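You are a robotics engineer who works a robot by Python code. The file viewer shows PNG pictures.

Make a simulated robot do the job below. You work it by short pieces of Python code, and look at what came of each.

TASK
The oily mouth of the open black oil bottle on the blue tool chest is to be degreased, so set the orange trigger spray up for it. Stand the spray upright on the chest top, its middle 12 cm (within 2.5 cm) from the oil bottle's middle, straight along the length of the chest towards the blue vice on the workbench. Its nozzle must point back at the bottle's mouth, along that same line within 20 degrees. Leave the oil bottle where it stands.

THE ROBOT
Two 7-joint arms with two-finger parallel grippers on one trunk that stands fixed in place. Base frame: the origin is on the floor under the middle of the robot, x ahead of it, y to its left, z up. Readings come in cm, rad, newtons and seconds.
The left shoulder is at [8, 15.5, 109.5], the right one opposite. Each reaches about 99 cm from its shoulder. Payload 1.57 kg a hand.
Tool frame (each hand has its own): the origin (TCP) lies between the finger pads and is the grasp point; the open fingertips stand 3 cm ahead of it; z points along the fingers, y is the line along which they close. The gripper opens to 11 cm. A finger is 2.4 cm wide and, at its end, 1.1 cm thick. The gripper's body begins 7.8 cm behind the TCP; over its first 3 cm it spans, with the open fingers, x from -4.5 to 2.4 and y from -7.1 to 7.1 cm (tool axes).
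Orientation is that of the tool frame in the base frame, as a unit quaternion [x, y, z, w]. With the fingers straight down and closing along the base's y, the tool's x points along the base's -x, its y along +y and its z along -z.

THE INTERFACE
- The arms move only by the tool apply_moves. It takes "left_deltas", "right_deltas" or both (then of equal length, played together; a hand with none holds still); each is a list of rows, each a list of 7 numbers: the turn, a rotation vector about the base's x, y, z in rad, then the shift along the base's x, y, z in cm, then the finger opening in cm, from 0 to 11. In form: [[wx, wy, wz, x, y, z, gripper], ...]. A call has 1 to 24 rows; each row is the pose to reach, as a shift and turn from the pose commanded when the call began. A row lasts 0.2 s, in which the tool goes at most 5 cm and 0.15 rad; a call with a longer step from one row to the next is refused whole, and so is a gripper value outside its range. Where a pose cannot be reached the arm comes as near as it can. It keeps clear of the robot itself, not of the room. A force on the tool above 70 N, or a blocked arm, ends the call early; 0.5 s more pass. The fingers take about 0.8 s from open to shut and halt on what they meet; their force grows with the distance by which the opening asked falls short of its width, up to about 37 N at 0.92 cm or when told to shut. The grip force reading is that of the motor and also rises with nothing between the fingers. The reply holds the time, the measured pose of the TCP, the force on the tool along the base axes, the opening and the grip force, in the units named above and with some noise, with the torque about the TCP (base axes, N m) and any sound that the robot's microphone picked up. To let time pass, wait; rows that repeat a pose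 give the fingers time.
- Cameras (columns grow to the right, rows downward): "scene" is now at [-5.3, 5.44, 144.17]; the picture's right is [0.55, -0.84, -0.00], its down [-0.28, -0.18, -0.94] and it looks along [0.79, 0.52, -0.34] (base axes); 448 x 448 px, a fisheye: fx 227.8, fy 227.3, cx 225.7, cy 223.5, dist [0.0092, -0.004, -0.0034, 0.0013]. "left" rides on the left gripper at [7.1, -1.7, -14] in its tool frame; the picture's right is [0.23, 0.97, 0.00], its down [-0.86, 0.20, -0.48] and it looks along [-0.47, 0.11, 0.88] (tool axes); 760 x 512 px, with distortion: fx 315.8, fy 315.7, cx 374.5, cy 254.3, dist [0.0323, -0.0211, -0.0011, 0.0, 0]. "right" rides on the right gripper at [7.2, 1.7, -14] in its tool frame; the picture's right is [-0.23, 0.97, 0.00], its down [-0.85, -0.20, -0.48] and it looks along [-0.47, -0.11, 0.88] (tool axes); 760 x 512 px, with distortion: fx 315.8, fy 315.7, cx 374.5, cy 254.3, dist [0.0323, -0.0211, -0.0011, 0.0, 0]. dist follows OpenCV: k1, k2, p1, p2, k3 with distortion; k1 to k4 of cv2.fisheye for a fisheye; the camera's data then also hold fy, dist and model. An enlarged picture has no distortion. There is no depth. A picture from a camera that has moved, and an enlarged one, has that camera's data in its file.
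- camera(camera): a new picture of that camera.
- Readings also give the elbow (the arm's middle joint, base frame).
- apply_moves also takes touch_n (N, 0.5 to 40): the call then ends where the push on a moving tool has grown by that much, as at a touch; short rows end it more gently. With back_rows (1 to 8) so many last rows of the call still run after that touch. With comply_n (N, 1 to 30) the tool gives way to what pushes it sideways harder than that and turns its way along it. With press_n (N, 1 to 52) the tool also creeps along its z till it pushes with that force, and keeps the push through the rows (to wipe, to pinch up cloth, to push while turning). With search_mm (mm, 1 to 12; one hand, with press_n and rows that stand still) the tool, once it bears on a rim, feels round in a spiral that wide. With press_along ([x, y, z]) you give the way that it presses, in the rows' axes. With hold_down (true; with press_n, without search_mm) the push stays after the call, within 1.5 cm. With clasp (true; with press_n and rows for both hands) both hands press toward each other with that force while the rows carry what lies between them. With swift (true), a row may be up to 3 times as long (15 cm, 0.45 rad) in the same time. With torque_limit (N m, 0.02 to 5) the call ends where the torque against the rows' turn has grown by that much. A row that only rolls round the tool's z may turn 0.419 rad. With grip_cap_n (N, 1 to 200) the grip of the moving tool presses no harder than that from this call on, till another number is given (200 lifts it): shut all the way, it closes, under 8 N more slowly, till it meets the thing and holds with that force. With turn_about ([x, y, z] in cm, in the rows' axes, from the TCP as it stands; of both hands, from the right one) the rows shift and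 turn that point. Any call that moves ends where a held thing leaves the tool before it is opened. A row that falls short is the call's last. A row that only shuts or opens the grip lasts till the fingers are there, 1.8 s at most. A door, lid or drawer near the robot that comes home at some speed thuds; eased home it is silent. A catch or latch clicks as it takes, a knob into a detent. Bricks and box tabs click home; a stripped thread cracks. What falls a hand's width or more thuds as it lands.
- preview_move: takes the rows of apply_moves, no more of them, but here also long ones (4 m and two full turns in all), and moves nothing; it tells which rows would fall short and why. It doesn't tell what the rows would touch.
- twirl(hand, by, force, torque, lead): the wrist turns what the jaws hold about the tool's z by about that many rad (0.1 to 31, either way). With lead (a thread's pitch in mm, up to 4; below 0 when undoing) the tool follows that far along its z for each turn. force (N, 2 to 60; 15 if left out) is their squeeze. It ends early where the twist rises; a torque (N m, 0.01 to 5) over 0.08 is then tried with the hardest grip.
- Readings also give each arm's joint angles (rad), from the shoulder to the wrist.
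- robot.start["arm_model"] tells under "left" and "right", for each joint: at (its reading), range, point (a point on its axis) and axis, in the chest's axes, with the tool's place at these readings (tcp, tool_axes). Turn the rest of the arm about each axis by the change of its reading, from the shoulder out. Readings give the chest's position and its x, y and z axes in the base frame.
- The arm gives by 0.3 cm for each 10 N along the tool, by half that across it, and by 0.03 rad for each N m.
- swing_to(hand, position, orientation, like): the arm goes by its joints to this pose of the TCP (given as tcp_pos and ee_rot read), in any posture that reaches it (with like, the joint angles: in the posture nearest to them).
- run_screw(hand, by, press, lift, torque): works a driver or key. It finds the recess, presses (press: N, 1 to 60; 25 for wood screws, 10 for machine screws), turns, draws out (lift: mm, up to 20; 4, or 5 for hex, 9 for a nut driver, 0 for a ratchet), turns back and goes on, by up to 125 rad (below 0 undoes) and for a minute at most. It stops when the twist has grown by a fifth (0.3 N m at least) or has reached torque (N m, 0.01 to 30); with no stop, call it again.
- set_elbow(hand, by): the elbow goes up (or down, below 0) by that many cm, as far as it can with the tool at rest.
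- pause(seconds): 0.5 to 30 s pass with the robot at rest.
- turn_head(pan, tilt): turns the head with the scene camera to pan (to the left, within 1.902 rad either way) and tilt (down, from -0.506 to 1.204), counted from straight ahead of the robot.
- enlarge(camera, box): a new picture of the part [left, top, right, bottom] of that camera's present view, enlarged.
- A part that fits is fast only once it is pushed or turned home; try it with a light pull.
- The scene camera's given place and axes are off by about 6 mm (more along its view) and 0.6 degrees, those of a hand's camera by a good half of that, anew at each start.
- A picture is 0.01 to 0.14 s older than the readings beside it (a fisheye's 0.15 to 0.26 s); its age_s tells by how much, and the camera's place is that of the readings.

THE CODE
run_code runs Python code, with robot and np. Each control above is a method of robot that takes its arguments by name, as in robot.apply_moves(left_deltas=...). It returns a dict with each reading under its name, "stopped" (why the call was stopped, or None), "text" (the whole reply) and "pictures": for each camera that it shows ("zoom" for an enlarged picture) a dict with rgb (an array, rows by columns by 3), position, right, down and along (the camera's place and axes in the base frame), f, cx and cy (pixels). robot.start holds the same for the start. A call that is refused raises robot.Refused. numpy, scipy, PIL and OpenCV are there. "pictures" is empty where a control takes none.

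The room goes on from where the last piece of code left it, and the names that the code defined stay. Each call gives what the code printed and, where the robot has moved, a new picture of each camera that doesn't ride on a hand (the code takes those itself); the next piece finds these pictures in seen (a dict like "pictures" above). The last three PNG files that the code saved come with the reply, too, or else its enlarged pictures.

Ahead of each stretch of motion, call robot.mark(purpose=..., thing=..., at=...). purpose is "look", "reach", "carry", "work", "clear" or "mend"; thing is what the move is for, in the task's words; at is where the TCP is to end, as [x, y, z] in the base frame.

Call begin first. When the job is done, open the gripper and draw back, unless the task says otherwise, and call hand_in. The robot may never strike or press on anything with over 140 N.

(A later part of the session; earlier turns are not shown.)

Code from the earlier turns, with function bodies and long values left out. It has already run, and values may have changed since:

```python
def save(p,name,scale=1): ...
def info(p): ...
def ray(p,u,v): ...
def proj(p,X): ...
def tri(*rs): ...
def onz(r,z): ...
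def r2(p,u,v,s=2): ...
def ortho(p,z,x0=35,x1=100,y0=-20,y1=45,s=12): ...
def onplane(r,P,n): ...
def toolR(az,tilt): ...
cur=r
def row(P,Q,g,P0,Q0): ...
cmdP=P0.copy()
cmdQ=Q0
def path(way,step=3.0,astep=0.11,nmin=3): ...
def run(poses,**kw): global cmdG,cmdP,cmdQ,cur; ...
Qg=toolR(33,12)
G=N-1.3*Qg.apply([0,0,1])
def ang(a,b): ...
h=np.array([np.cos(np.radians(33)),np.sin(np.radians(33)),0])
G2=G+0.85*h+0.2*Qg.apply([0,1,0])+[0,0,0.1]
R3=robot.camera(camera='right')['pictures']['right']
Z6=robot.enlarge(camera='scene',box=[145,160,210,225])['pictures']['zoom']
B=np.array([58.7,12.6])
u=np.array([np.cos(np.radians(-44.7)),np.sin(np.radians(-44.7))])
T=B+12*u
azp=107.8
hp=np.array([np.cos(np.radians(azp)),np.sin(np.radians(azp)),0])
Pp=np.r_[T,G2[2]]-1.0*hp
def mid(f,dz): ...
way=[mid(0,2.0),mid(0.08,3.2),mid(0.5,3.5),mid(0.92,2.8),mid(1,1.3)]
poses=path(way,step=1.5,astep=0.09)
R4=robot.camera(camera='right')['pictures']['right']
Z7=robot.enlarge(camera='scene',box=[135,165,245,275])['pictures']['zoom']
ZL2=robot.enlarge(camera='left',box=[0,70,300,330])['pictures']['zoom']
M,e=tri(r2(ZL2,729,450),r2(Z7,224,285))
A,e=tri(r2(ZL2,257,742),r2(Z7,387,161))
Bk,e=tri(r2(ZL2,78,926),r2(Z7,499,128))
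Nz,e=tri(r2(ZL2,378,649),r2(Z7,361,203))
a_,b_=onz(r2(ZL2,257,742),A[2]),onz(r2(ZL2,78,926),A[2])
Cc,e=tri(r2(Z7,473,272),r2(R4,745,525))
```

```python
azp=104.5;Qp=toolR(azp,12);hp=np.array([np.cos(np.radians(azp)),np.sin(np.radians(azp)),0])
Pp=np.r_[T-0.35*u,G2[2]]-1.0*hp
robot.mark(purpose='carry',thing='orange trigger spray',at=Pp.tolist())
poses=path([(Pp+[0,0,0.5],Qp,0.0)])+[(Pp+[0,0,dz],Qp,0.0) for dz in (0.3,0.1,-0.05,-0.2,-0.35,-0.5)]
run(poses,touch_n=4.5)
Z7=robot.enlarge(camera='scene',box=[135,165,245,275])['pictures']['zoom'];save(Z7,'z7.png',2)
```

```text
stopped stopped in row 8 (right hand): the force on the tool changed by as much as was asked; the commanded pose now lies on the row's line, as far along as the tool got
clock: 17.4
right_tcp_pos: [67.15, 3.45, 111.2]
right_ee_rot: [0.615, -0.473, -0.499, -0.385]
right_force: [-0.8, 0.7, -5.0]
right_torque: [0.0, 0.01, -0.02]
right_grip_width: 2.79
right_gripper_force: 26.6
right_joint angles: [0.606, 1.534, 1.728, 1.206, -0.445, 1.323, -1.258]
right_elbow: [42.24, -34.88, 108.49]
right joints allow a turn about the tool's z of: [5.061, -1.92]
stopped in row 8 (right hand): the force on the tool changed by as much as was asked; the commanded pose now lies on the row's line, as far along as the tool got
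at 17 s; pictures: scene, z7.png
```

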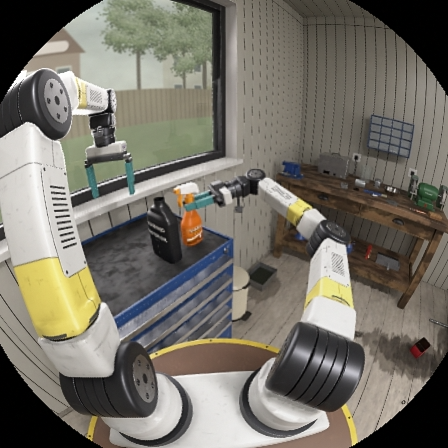

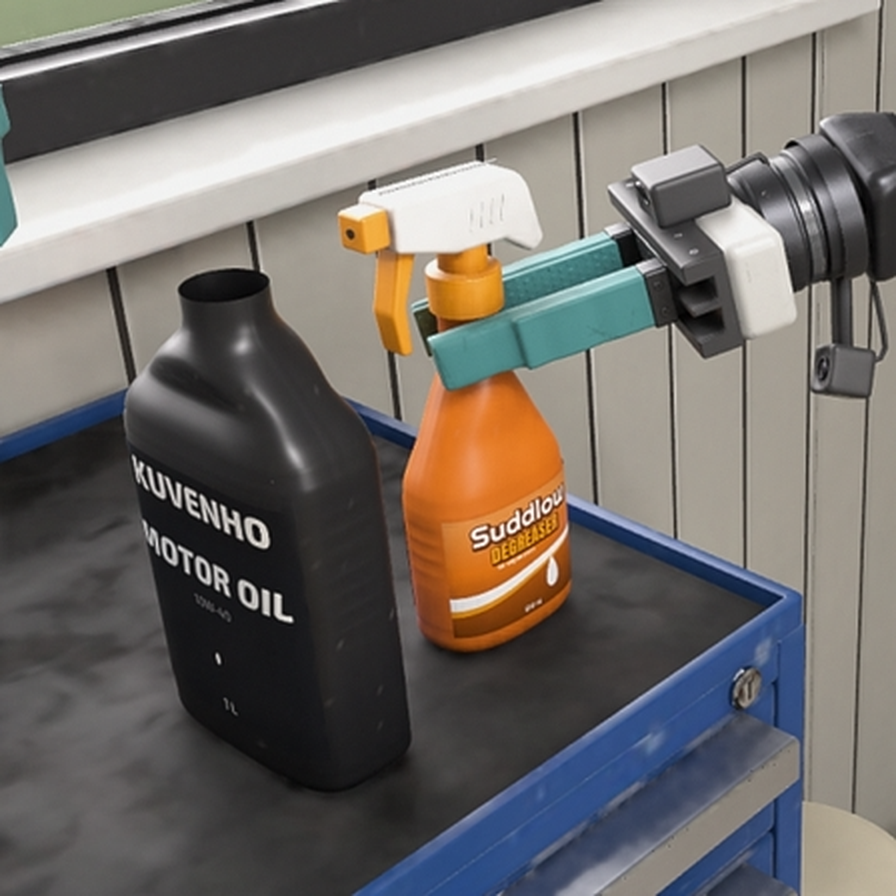

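```python
Pd=cmdP+[0,0,-0.15];Qd=cmdQ
run([(Pd,Qd,0.0)])
if cur['right_force'][2]>-3.5:
    back=Pd-12*Qd.apply([0,0,1])+[-2.5,0,1.5]
    ret=[(Pd-7.5*Qd.apply([0,0,1]),Qd,9.0),(back,Qd,9.0)]
    print(robot.preview_move(right_deltas=[row(P,Q,g,cmdP,cmdQ) for P,Q,g in ret])['text'])
    robot.mark(purpose='clear',thing='orange trigger spray',at=back.tolist())
    cmdG=8.0
    run([(Pd,Qd,8.0)]+path(ret,step=2.2))
Z7=robot.enlarge(camera='scene',box=[135,165,245,275])['pictures']['zoom'];save(Z7,'z7.png',2)
ZL2=robot.enlarge(camera='left',box=[0,70,300,330])['pictures']['zoom'];save(ZL2,'zl.png',2)
R5=robot.camera(camera='right')['pictures']['right'];save(R5,'r.png',2)
```

```text
stopped None
clock: 17.8
right_tcp_pos: [67.13, 3.48, 111.11]
right_ee_rot: [0.616, -0.473, -0.499, -0.385]
right_force: [0.7, -0.7, -0.4]
right_torque: [0.02, -0.04, 0.0]
right_grip_width: 2.79
right_gripper_force: 26.9
right_joint angles: [0.607, 1.534, 1.728, 1.211, -0.445, 1.319, -1.26]
right_elbow: [42.4, -35.01, 108.21]
right joints allow a turn about the tool's z of: [5.061, -1.92]
every row is in reach
stopped None
clock: 21.0
right_tcp_pos: [67.76, -8.03, 114.91]
right_ee_rot: [0.613, -0.475, -0.5, -0.386]
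right_force: [0.0, 0.1, -0.3]
right_torque: [-0.01, 0.02, -0.02]
right_grip_width: 8.86
right_gripper_force: 0.0
right_joint angles: [0.695, 1.463, 1.777, 1.049, -0.379, 1.564, -1.279]
right_elbow: [40.38, -38.13, 110.84]
right joints allow a turn about the tool's z of: [4.887, -1.92]
at 21 s; pictures: scene, z7.png, zl.png, r.png
```

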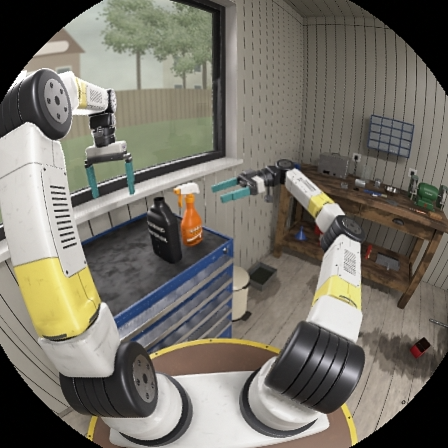

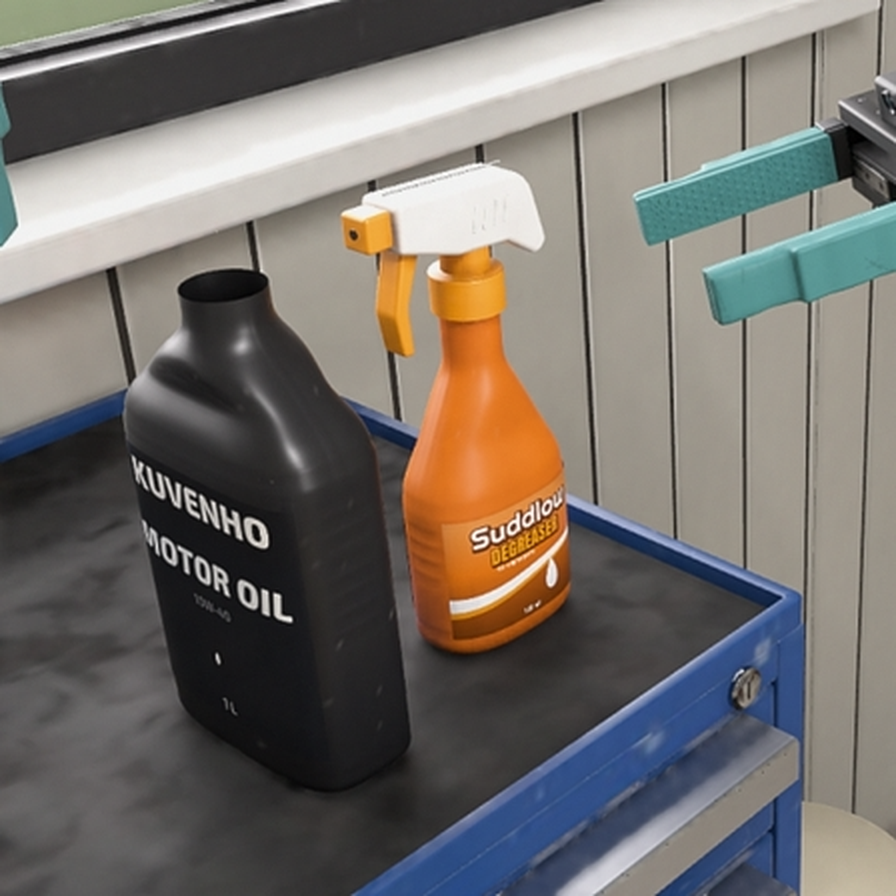

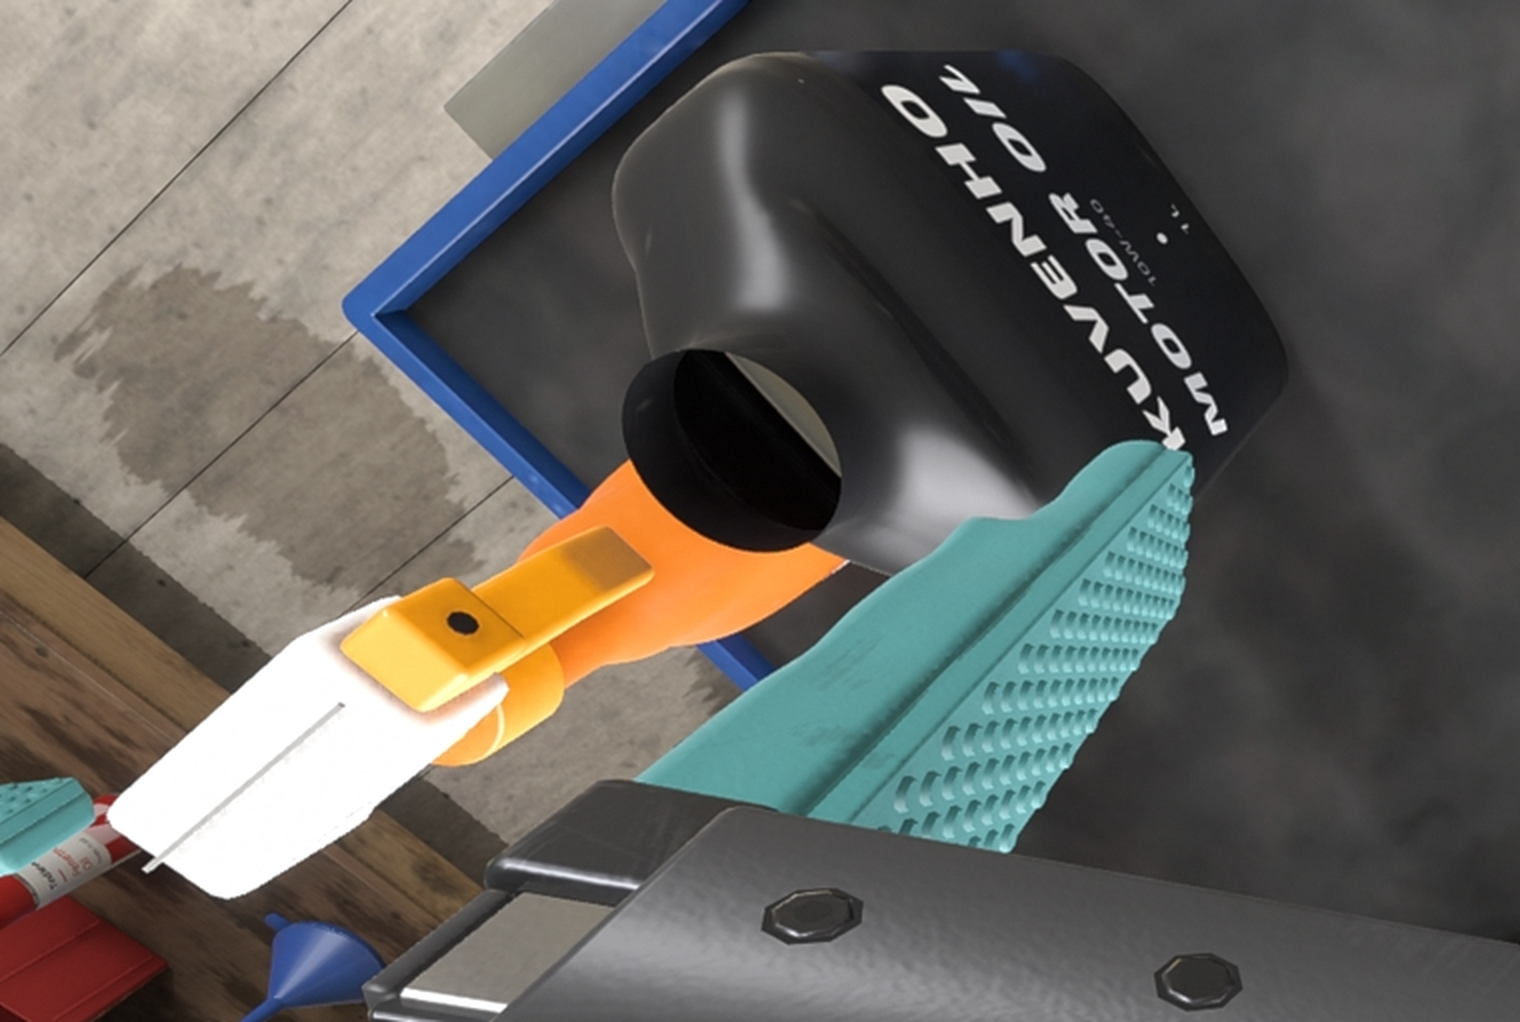

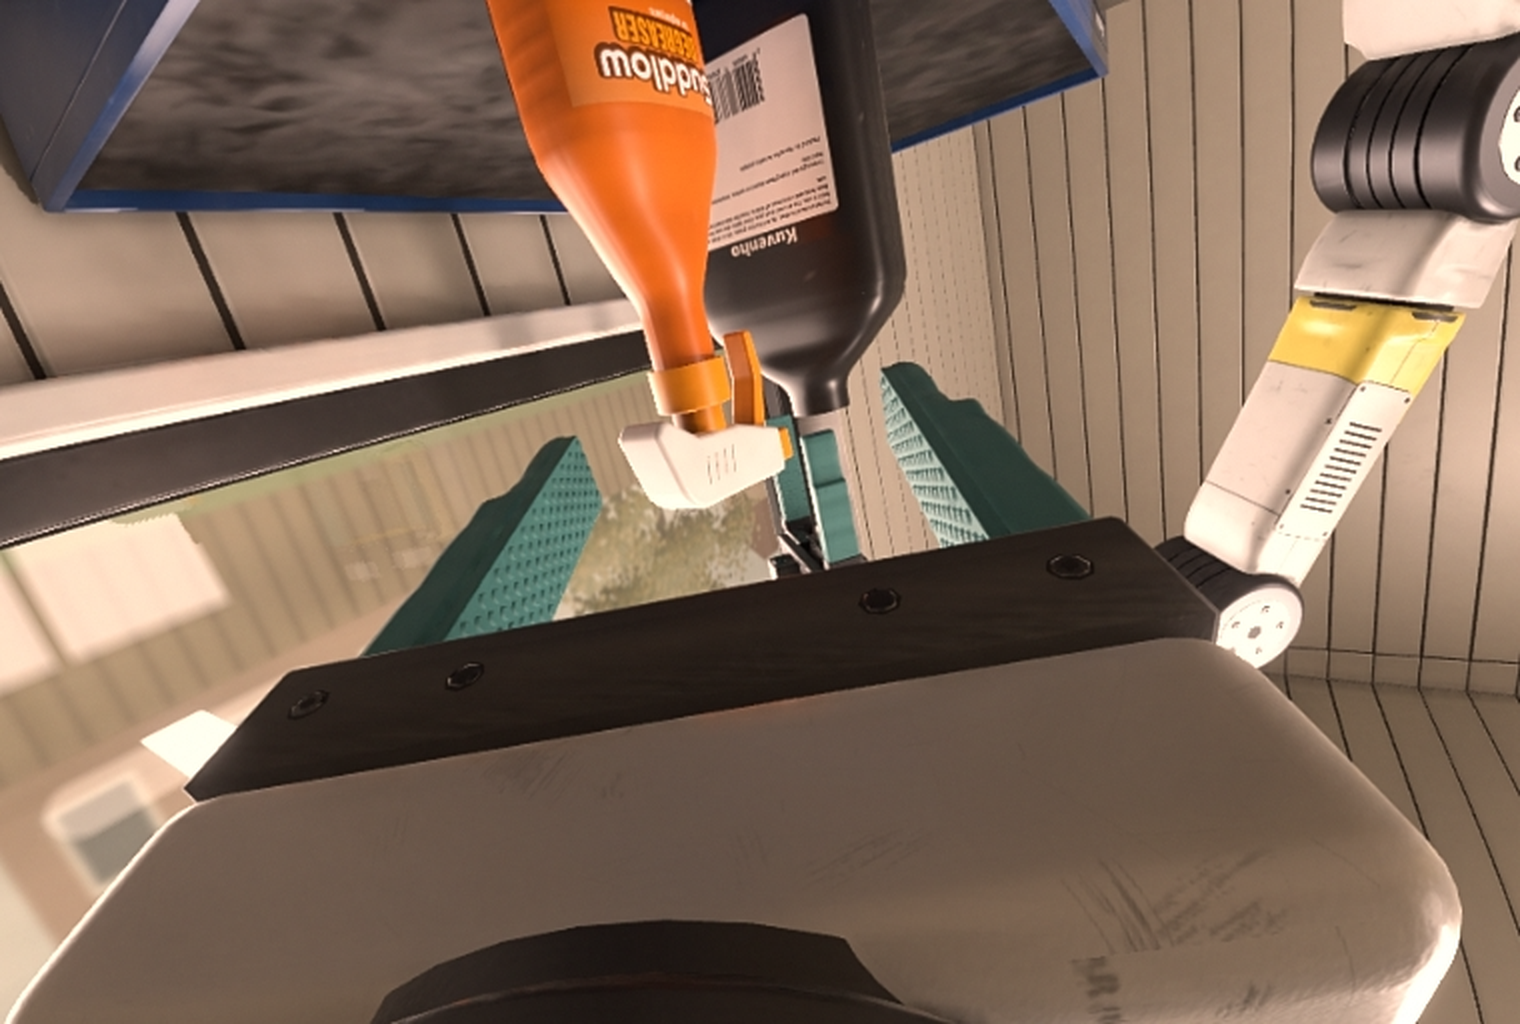

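```python
M,e=tri(r2(ZL2,732,451),r2(Z7,224,285),r2(R5,821,412));print(M,e)
Cc,e=tri(r2(Z7,468,307),r2(R5,685,365));print(Cc,e)
A,_=tri(r2(ZL2,343,705),r2(Z7,380,195));Bk,_=tri(r2(ZL2,146,870),r2(Z7,498,162))
d=(Cc-M)[:2];print('along',d@u,'across',d@[-u[1],u[0]],'heading',np.degrees(np.arctan2(*(A-Bk)[[1,0]])))
```

```text
[ 59.21  12.75 117.07] [0.3, 0.15, 0.25]
[ 67.44   4.16 112.29] [0.14, 0.14]
along 11.892040167116955 across -0.3168290764385588 heading 135.6725983176013
at 21 s; pictures: none, as the robot has not moved
```

Request:
hand_in()

```text
Handed in.
```

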